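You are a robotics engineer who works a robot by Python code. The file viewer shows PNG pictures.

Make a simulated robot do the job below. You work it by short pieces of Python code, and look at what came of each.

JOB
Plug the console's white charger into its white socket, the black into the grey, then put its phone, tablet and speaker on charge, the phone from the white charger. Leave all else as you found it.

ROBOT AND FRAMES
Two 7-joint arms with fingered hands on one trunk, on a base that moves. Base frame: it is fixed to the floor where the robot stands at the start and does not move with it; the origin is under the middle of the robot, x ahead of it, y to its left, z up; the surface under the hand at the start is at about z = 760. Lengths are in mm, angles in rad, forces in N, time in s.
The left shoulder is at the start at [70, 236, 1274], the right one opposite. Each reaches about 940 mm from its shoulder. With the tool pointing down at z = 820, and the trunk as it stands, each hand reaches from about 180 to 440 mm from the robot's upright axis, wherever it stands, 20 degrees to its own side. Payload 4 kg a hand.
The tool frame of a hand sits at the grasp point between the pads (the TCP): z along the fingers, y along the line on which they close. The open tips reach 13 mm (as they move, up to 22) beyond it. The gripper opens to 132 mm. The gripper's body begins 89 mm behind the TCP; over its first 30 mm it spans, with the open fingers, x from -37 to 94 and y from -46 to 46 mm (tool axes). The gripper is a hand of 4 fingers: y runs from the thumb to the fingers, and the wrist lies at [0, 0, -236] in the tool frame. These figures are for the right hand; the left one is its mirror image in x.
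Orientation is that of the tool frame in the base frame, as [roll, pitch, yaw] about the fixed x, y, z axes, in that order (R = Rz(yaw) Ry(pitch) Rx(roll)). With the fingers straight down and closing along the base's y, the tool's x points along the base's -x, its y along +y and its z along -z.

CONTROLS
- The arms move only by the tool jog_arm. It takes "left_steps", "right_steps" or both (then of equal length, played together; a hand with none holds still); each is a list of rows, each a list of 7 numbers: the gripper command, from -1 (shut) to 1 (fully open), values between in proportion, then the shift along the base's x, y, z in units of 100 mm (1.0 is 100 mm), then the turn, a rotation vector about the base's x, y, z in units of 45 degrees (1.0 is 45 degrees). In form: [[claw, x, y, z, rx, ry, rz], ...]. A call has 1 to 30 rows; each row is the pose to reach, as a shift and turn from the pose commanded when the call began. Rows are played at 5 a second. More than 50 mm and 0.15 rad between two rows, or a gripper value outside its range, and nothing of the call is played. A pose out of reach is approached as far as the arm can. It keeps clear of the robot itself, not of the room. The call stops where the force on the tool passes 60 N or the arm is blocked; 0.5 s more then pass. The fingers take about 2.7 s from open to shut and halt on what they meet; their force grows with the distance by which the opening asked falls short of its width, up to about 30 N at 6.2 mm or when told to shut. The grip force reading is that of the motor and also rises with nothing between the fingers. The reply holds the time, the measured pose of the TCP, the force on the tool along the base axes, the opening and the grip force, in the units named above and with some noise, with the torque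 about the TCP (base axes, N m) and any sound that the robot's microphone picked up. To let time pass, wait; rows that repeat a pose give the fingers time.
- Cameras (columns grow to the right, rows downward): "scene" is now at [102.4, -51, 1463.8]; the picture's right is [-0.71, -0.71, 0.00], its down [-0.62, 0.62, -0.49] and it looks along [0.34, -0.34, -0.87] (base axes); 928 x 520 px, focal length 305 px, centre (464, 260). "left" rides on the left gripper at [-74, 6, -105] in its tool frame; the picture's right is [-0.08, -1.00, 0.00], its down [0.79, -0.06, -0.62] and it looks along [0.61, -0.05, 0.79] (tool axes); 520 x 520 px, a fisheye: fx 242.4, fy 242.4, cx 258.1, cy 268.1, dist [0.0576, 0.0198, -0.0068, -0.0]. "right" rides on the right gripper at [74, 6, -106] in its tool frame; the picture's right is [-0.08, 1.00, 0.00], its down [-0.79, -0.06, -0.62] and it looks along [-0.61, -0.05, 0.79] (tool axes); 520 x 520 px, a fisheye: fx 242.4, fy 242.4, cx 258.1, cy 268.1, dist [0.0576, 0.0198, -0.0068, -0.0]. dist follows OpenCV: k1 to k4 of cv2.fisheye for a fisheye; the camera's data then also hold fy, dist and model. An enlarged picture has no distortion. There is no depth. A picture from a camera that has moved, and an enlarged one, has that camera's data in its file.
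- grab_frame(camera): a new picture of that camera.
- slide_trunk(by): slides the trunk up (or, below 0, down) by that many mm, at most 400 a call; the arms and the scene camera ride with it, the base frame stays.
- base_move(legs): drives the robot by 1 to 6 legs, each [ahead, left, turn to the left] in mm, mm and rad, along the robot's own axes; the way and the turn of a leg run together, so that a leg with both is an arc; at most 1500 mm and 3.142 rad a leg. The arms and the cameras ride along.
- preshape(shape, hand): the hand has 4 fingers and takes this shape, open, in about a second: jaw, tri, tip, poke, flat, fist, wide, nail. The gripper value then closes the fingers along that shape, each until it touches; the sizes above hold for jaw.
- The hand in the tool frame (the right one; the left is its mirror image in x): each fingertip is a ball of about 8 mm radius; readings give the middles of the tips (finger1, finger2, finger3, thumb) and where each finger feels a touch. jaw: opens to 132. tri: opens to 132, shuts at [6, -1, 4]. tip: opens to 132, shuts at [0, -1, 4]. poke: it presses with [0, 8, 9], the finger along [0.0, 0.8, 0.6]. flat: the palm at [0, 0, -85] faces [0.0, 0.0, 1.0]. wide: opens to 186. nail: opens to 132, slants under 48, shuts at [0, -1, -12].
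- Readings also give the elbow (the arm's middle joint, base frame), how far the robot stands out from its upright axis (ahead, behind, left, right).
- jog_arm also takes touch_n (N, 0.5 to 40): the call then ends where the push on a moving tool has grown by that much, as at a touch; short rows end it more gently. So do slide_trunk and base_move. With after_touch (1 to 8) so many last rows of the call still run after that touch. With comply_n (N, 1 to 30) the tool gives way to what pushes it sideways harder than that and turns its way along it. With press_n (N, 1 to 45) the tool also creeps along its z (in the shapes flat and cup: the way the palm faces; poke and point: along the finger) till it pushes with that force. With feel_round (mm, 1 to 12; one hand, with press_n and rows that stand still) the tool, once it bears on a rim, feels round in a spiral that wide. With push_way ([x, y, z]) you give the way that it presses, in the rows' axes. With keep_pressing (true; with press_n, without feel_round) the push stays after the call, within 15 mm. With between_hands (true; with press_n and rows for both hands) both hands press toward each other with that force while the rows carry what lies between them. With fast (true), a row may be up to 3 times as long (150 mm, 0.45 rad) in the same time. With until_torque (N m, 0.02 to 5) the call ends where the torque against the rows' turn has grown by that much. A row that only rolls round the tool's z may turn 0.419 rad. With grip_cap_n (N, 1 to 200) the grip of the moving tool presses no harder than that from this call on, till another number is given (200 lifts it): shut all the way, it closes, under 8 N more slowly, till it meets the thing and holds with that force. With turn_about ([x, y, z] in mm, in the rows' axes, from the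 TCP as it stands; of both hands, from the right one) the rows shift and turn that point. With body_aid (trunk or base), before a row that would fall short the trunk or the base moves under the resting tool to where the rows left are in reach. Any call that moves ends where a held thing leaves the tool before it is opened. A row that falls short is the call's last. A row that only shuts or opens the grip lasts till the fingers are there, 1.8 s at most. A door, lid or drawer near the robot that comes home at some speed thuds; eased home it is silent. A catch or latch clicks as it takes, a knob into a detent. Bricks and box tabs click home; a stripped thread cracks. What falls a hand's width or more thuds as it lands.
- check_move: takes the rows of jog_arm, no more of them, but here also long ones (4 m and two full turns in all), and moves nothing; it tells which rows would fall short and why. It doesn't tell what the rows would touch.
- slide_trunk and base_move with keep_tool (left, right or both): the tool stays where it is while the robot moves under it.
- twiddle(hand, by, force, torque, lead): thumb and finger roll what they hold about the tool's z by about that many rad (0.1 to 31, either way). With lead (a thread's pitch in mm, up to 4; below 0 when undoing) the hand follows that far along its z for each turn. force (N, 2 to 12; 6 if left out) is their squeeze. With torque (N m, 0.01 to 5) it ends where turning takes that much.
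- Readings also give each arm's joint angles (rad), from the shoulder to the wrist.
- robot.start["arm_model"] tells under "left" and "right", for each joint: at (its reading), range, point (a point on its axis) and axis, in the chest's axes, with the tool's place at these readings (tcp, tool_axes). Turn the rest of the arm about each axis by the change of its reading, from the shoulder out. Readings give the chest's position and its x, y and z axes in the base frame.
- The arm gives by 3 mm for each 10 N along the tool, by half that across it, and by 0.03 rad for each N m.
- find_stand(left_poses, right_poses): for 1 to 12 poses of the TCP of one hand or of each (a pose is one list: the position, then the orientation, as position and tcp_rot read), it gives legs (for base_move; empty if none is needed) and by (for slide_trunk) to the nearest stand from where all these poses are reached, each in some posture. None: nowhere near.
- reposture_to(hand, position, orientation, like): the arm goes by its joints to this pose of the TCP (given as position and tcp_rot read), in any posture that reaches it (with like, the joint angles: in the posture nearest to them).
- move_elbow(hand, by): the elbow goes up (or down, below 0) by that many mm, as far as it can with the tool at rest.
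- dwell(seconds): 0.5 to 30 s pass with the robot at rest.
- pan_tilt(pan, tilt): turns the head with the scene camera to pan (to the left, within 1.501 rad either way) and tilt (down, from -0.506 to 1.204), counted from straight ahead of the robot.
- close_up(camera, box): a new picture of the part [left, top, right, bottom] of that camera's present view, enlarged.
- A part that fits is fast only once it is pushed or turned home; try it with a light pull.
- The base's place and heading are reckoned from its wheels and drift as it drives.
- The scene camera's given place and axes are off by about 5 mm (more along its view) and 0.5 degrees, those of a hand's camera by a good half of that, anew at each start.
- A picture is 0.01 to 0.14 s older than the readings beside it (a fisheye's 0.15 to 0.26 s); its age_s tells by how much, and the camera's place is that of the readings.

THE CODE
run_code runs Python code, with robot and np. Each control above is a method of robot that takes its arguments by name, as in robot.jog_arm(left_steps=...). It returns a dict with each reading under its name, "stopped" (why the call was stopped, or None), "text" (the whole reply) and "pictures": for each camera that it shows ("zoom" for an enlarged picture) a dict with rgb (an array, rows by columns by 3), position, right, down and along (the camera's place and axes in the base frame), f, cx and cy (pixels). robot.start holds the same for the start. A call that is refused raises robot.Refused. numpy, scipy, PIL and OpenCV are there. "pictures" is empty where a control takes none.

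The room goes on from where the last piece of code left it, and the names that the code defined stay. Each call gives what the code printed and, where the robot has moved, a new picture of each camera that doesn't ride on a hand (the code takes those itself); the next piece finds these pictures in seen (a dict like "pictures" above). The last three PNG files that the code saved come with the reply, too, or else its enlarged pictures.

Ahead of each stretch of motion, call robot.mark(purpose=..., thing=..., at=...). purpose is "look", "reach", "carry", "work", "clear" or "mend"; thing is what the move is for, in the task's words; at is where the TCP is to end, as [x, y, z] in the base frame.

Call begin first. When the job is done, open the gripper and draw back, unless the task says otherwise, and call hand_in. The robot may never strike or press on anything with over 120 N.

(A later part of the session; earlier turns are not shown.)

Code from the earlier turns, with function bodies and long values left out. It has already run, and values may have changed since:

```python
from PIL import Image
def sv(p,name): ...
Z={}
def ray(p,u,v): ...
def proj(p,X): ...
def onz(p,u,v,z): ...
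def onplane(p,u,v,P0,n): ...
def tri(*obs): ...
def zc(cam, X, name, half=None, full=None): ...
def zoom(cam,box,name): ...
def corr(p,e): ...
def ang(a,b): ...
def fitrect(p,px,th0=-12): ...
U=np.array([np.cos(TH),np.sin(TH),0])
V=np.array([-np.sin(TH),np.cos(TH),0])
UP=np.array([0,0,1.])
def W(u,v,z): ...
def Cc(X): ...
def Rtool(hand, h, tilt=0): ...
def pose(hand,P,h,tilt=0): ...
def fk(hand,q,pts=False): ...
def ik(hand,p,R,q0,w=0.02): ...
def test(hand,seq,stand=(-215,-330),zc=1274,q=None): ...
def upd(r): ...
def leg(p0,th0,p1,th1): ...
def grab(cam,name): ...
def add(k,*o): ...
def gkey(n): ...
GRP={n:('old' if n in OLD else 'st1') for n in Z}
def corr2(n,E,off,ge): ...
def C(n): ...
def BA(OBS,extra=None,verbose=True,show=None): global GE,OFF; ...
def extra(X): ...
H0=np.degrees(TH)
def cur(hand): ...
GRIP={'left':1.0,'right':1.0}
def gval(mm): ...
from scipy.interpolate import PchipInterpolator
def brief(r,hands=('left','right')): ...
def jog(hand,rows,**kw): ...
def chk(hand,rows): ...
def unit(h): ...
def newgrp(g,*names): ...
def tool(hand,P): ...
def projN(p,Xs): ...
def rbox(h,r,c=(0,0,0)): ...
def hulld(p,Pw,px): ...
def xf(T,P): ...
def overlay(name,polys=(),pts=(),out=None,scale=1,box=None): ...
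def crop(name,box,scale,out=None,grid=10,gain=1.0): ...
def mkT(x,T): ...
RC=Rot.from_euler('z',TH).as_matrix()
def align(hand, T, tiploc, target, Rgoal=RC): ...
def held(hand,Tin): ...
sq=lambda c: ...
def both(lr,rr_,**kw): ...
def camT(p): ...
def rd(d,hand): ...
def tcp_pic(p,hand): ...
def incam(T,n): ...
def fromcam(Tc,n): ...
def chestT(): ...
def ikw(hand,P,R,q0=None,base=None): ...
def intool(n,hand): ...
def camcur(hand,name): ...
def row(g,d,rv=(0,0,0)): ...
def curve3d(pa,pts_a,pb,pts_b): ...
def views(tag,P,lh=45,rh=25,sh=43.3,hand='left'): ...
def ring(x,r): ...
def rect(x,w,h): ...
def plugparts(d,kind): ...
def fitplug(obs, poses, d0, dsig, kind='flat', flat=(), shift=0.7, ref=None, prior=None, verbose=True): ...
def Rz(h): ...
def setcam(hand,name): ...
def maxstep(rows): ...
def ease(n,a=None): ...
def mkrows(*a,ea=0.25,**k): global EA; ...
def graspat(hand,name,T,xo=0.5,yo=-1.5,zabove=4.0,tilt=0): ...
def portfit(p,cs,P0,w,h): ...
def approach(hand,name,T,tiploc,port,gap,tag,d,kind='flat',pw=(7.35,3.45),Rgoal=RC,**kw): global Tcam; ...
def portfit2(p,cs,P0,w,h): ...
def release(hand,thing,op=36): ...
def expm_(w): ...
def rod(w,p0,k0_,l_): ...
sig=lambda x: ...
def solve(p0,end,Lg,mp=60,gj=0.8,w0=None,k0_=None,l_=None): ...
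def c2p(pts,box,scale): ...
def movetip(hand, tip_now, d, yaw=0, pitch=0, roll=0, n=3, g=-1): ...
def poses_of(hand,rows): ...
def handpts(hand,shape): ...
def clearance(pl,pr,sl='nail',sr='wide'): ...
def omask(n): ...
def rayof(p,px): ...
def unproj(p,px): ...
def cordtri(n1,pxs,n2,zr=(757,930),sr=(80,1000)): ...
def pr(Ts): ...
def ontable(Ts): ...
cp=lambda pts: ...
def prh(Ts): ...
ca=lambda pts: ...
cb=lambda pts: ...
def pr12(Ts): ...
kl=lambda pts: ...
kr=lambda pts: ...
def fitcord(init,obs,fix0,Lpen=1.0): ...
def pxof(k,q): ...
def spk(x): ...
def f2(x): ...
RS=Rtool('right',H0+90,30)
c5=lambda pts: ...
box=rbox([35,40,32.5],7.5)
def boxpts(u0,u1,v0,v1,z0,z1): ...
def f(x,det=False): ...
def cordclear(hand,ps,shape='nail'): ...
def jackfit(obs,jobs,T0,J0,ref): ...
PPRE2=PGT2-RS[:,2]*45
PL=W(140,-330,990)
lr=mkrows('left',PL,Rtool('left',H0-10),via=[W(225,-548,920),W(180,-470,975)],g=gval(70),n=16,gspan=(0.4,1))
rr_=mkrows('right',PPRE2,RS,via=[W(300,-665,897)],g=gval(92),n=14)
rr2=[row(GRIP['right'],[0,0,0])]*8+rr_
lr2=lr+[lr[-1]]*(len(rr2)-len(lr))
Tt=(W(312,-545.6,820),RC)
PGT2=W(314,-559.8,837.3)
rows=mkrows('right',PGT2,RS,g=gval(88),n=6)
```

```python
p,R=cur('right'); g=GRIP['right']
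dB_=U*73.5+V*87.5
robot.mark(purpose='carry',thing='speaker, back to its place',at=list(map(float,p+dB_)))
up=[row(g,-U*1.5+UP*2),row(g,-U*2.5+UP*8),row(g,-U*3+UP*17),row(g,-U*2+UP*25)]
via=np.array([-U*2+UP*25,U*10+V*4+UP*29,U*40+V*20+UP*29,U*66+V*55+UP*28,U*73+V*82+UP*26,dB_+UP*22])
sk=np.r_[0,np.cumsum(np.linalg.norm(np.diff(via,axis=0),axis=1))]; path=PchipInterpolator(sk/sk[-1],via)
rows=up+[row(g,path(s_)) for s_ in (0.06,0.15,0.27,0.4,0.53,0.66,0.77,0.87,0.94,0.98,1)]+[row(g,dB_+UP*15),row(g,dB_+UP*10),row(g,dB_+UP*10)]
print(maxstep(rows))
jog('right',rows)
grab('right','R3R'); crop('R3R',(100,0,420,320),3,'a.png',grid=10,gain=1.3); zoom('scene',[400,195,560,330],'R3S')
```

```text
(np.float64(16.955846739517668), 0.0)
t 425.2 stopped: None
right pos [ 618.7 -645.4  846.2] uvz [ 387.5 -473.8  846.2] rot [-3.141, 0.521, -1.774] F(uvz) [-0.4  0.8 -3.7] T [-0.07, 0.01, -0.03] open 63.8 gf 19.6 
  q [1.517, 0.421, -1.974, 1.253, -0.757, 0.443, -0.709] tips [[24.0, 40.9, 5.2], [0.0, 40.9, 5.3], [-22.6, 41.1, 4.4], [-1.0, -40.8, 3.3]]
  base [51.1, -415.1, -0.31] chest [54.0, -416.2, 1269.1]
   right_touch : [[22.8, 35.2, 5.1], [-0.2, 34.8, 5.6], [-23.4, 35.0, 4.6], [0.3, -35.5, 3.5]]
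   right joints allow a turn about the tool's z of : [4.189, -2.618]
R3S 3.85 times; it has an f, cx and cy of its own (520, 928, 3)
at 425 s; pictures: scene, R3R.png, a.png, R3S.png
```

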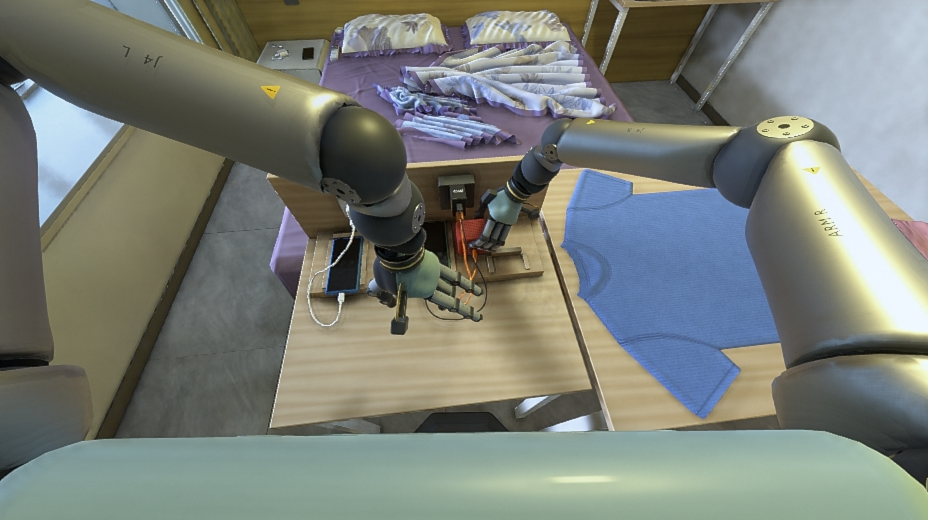

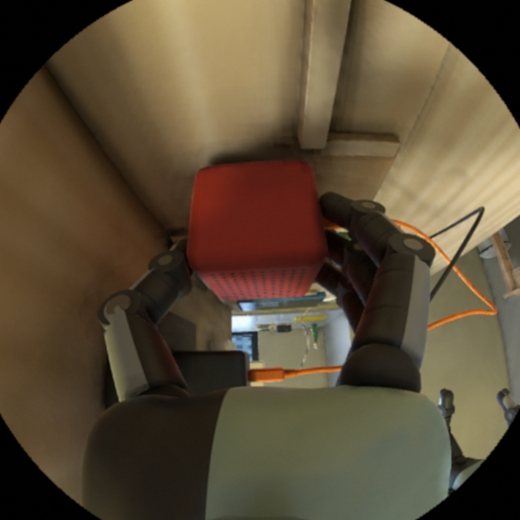

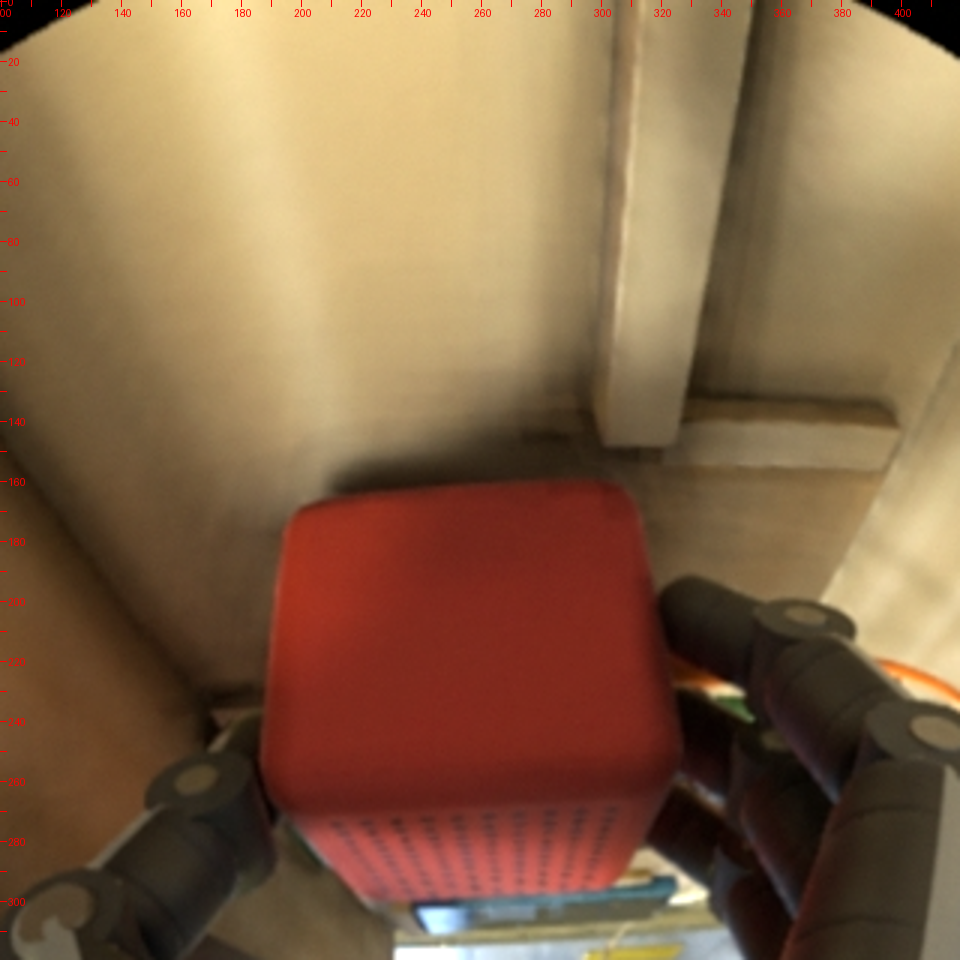

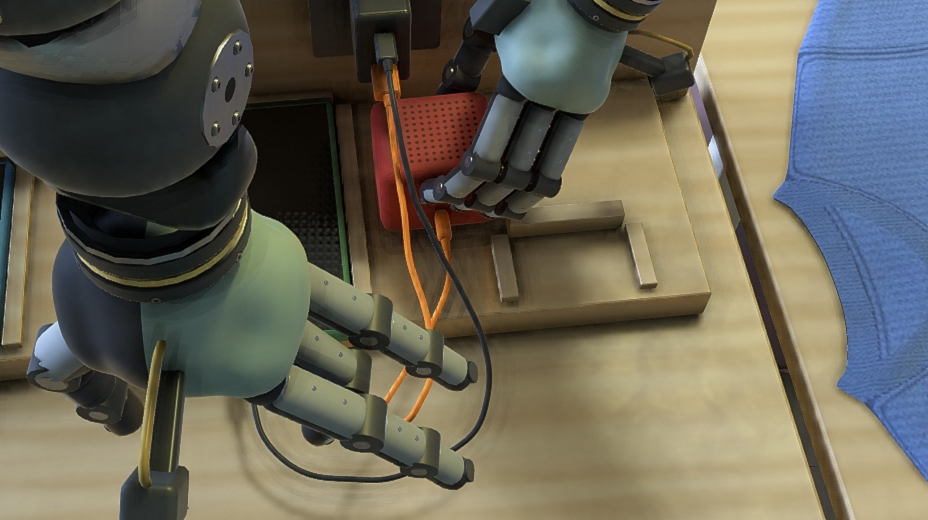

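```python
jog('right',[row(g,-UP*d-U*0.6) for d in (3,5.5,7.5,9,10.5,12)],touch_n=5)
p,R=cur('right'); print(Cc(p))
```

```text
t 426.7 stopped: None
right pos [ 617.6 -646.2  837.4] uvz [ 386.6 -474.8  837.4] rot [-3.14, 0.528, -1.773] F(uvz) [ 0.7  0.4 -0.8] T [0.03, -0.01, 0.0] open 63.8 gf 19.9 
  q [1.497, 0.414, -1.979, 1.23, -0.744, 0.447, -0.723] tips [[24.0, 40.9, 5.2], [0.0, 40.9, 5.3], [-22.6, 41.1, 4.4], [-1.0, -40.8, 3.3]]
  base [51.1, -415.1, -0.31] chest [53.6, -416.0, 1269.2]
   right_touch : [[22.5, 35.4, 4.8], [-0.3, 35.7, 5.0], [-22.8, 34.5, 5.0], [-0.1, -34.4, 3.3]]
   right joints allow a turn about the tool's z of : [4.189, -2.618]
[ 386.6 -474.8  837.4]
at 427 s; pictures: scene
```

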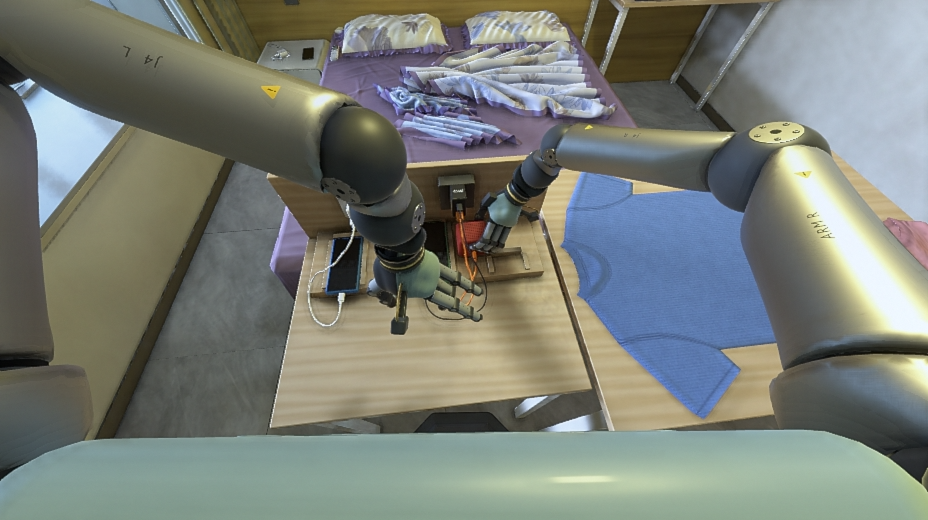

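```python
PEND=W(270,-660,960); zt=R[:,2]; go=gval(88)
robot.mark(purpose='clear',thing='speaker',at=list(map(float,PEND)))
pre=mkrows('right',PEND,None,via=[p-zt*40-V*4,p-zt*75-V*40-U*12],g=go,n=14)
for i,r_ in enumerate(pre): r_[0]=go+(1-go)*max(0,i-7)/6
pre=[r_ for r_ in pre if np.linalg.norm(r_[1:4])*100>5]
rows=[row(gval(72),[0,0,0]),row(go,[0,0,0]),row(go,-zt*3)]+pre
print(maxstep(rows),clearance([cur('left')]*len(rows),poses_of('right',rows)))
jog('right',rows+[rows[-1]]*2,grip_cap_n=200)
grab('left','F1L'); grab('right','F1R')
zoom('scene',[400,165,540,330],'F1S')
```

```text
(np.float64(26.445983411592938), 0.0) [178. 178. 177. 171. 164. 159. 159. 161. 162. 165. 169. 175. 182. 188. 193. 194.]
t 436.2 stopped: None
right pos [ 465.6 -800.2  958.8] uvz [ 269.6 -656.8  958.8] rot [3.136, 0.528, -1.782] F(uvz) [0.3 0.1 1. ] T [0.0, 0.01, 0.01] open 132.1 gf 0.0 
  q [1.862, 1.026, -2.075, 1.766, -0.956, 0.515, -0.85] tips [[23.2, 74.1, 5.4], [0.4, 74.3, 6.2], [-23.1, 73.9, 5.0], [-0.4, -74.8, 3.1]]
  base [51.1, -415.1, -0.31] chest [53.5, -417.2, 1268.2]
   left_mean force : [-0.08, 0.09, -0.2]
   right_mean force : [0.02, 0.14, -0.16]
   right joints allow a turn about the tool's z of : [4.014, -2.269]
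F1S 3.15 times; it has an f, cx and cy of its own (520, 928, 3)
at 436 s; pictures: scene, F1L.png, F1R.png, F1S.png
```

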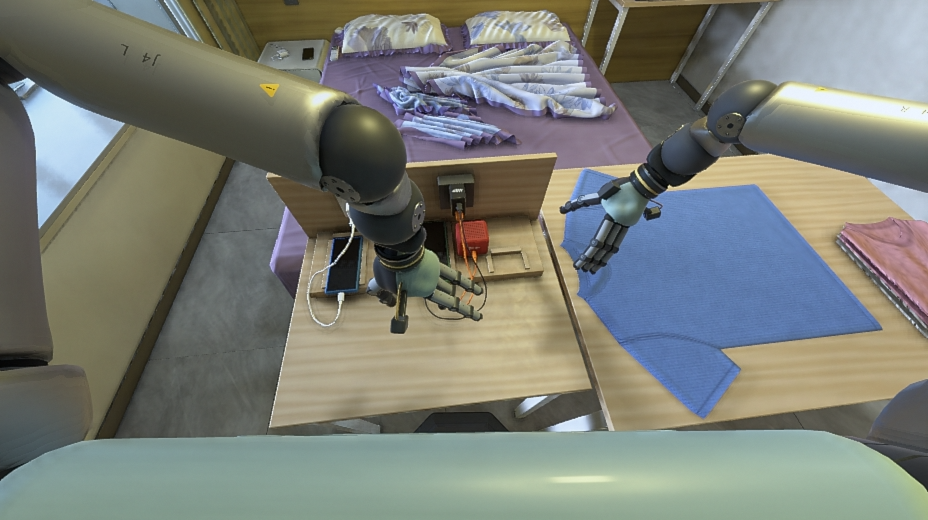

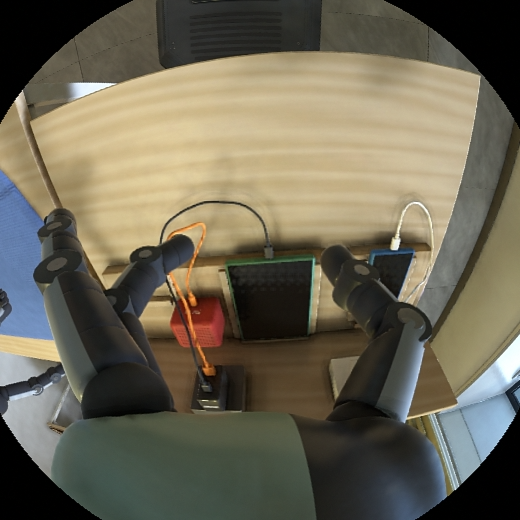

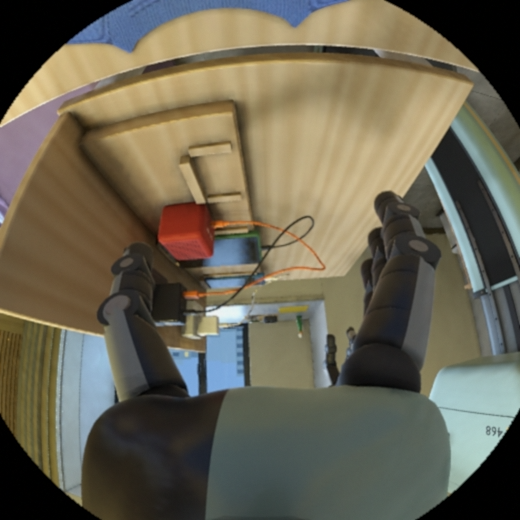

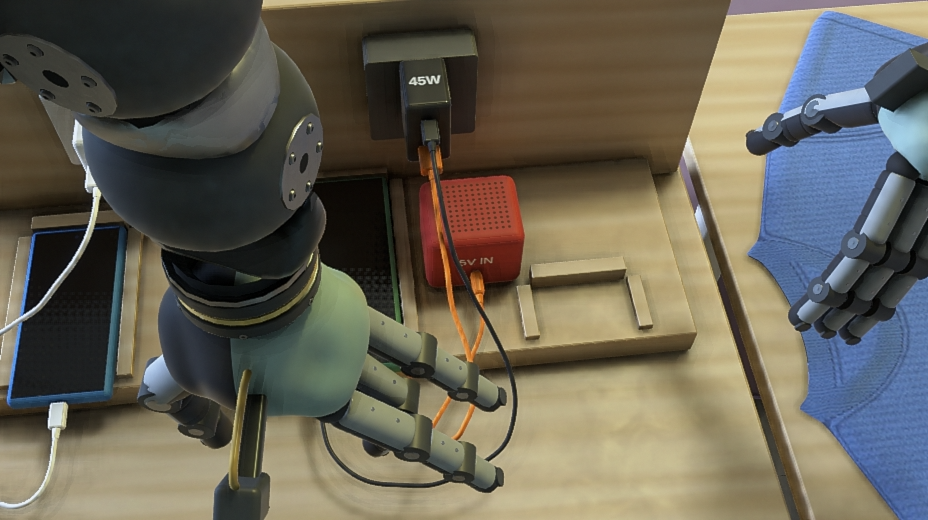

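```python
zc('right',W(400,-427,928),'G1',half=32); zc('right',W(340,-459,810),'G2',half=30); zc('left',W(272,-325,792),'G3',half=25); zc('left',W(272,-126,792),'G4',half=28)
zc('right',W(405,-125,928),'G5',half=25); zc('right',W(275,-250,792),'G6',half=35)
im=Image.new('RGB',(1560,1040))
for i,n in enumerate(['G1','G2','G3','G4','G5','G6']):
    im.paste(Image.fromarray(np.clip(np.asarray(Z[n]['rgb'])*1.35,0,255).astype('uint8')).rotate(180),((i%3)*520,(i//3)*520))
zc('left',W(420,-427,928),'G7',half=45); zoom('scene',[300,170,400,335],'G8')
im.save('a.png')
```

```text
G1 7.17 times; it has an f, cx and cy of its own (520, 520, 3)
G2 8.00 times; it has an f, cx and cy of its own (520, 520, 3)
G3 8.00 times; it has an f, cx and cy of its own (520, 520, 3)
G4 6.88 times; it has an f, cx and cy of its own (520, 520, 3)
G5 8.00 times; it has an f, cx and cy of its own (520, 520, 3)
G6 7.32 times; it has an f, cx and cy of its own (520, 520, 3)
G7 4.38 times; it has an f, cx and cy of its own (520, 520, 3)
G8 3.15 times; it has an f, cx and cy of its own (520, 928, 3)
at 436 s; pictures: G7.png, G8.png, a.png
```

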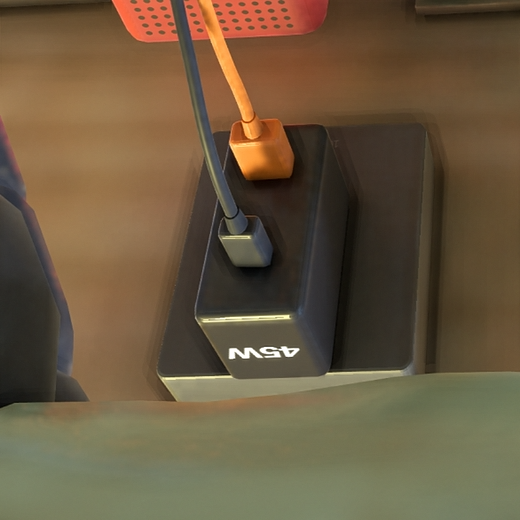

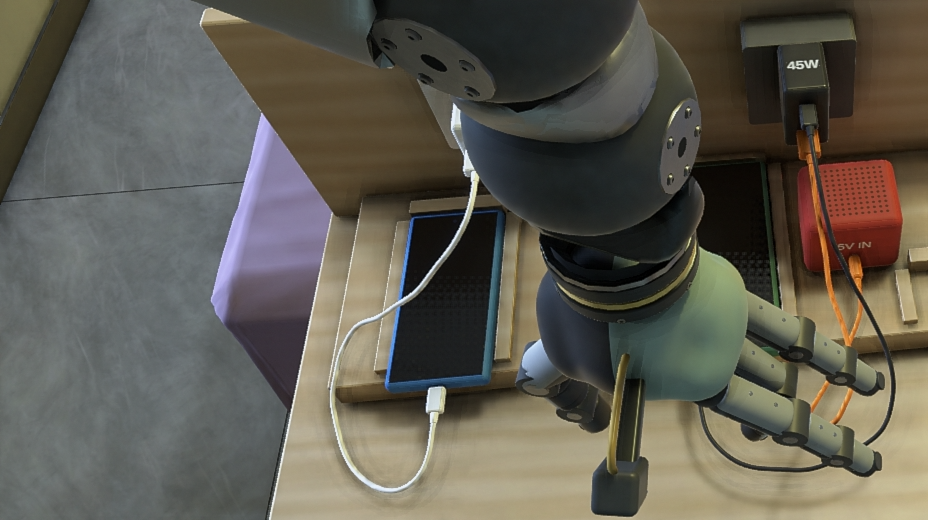

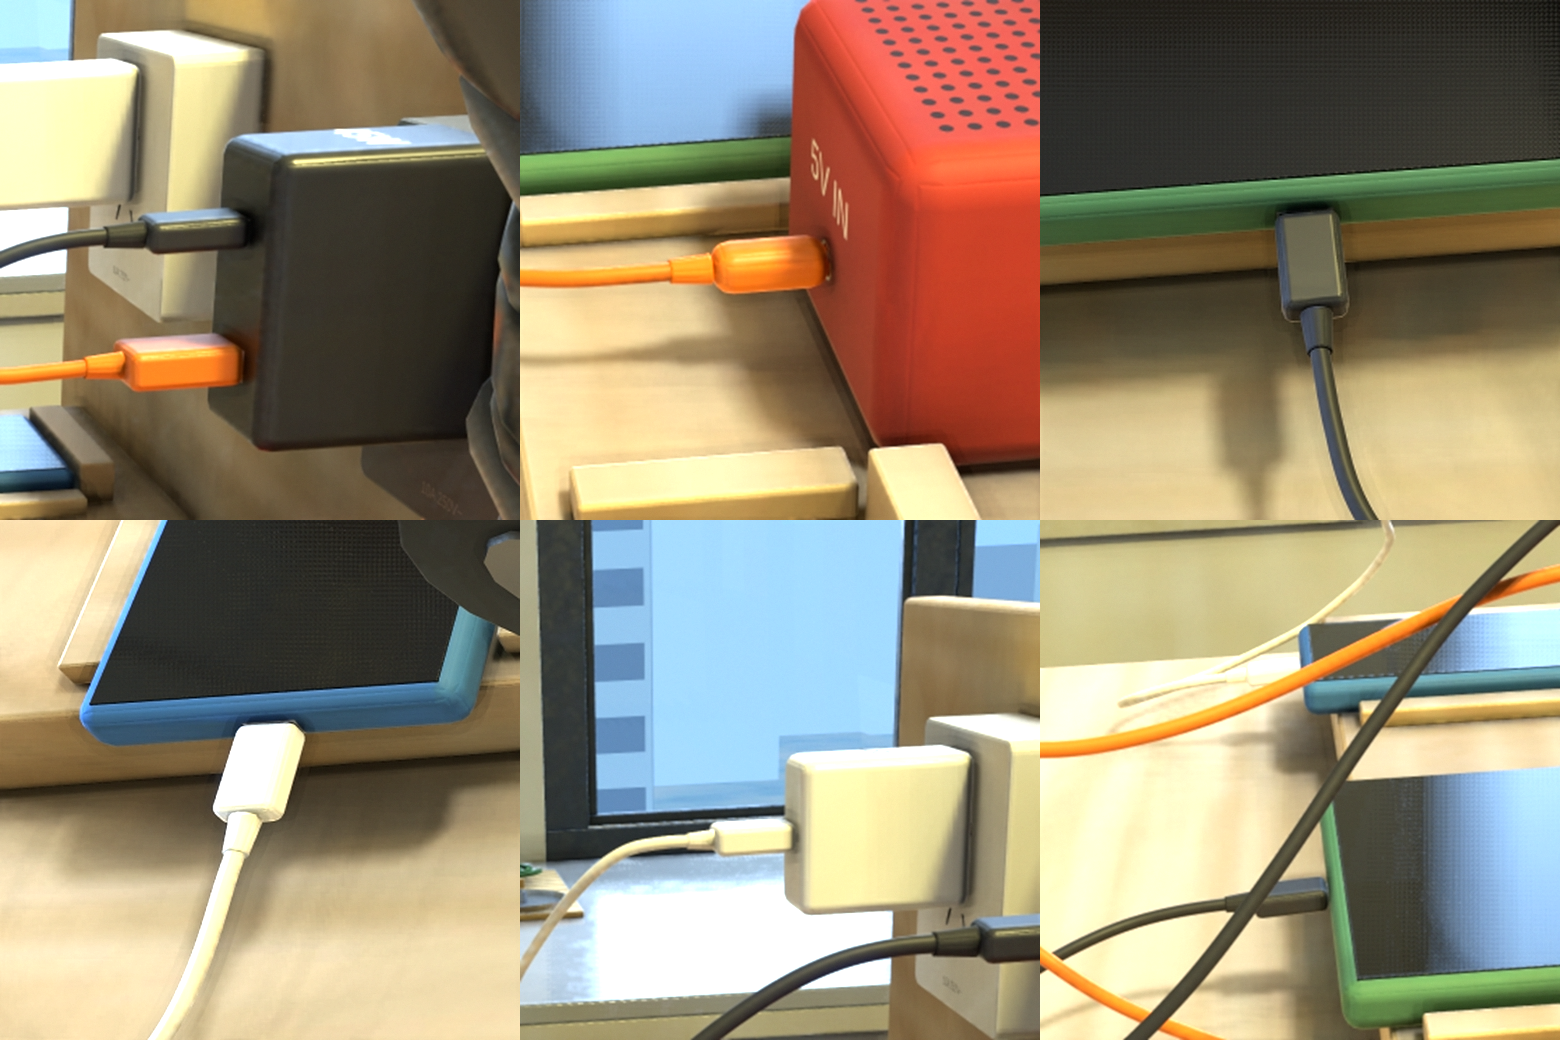

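```python
sv(robot.start['pictures']['scene'],'a.png')
print([k for k in Z if k.endswith('S') or k.startswith('s')][:40])
zoom('scene',[540,130,928,440],'H1'); zoom('right',[0,60,300,360],'H2')
```

```text
['s1', 's2', 'w1S', 'w2S', 'w3S', 'y1S', 'y2S', 'y4S', 'A1S', 'B7S', 'B10S', 'B11S', 'B12S', 'B13S', 'B17S', 'K0S', 'K1S', 'K3S', 'L1S', 'L4S', 'L6S', 'L9S', 'L17S', 'L18S', 'L19S', 'M0S', 'M2S', 'M4S', 'M5S', 'M6S', 'M7S', 'M8S', 'N1S', 'N4S', 'O4S', 'O5S', 'sc', 'O6S', 'O12S', 'O13S']
H1 1.68 times; it has an f, cx and cy of its own (520, 928, 3)
H2 0.79 times; it has an f, cx and cy of its own (520, 520, 3)
at 436 s; pictures: a.png, H1.png, H2.png
```

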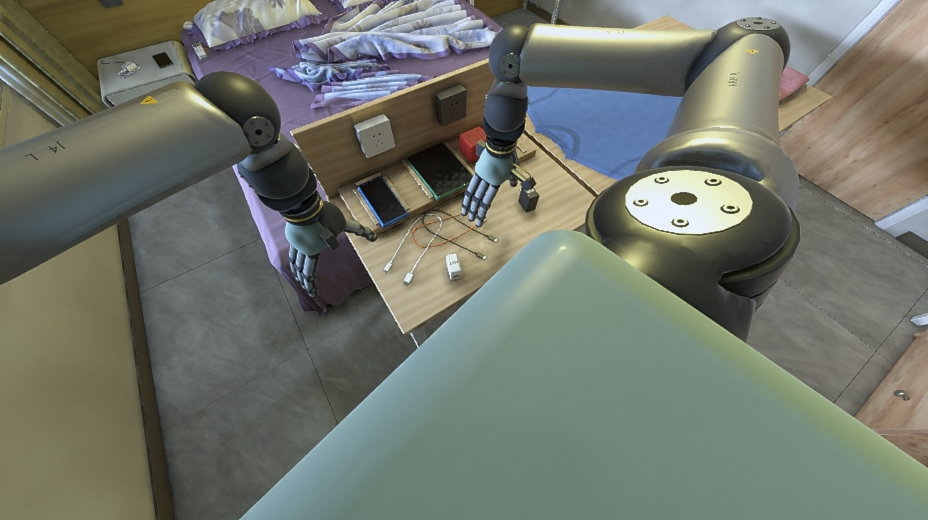

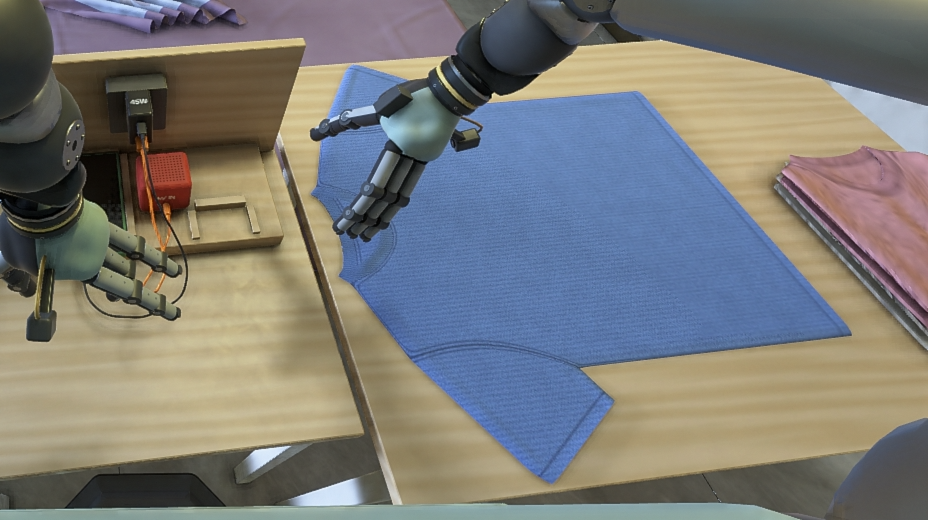

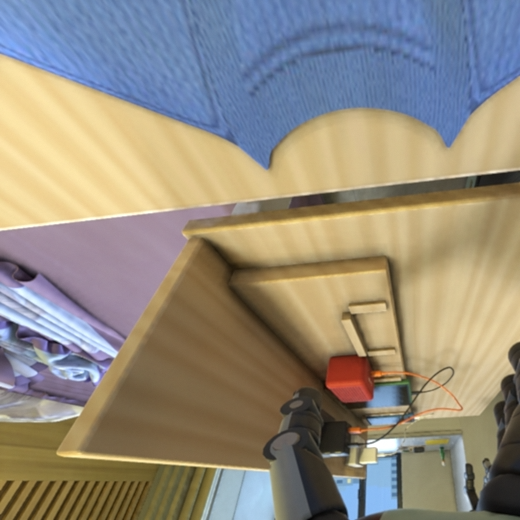

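Request:
hand_in()

```text
Handed in.
```

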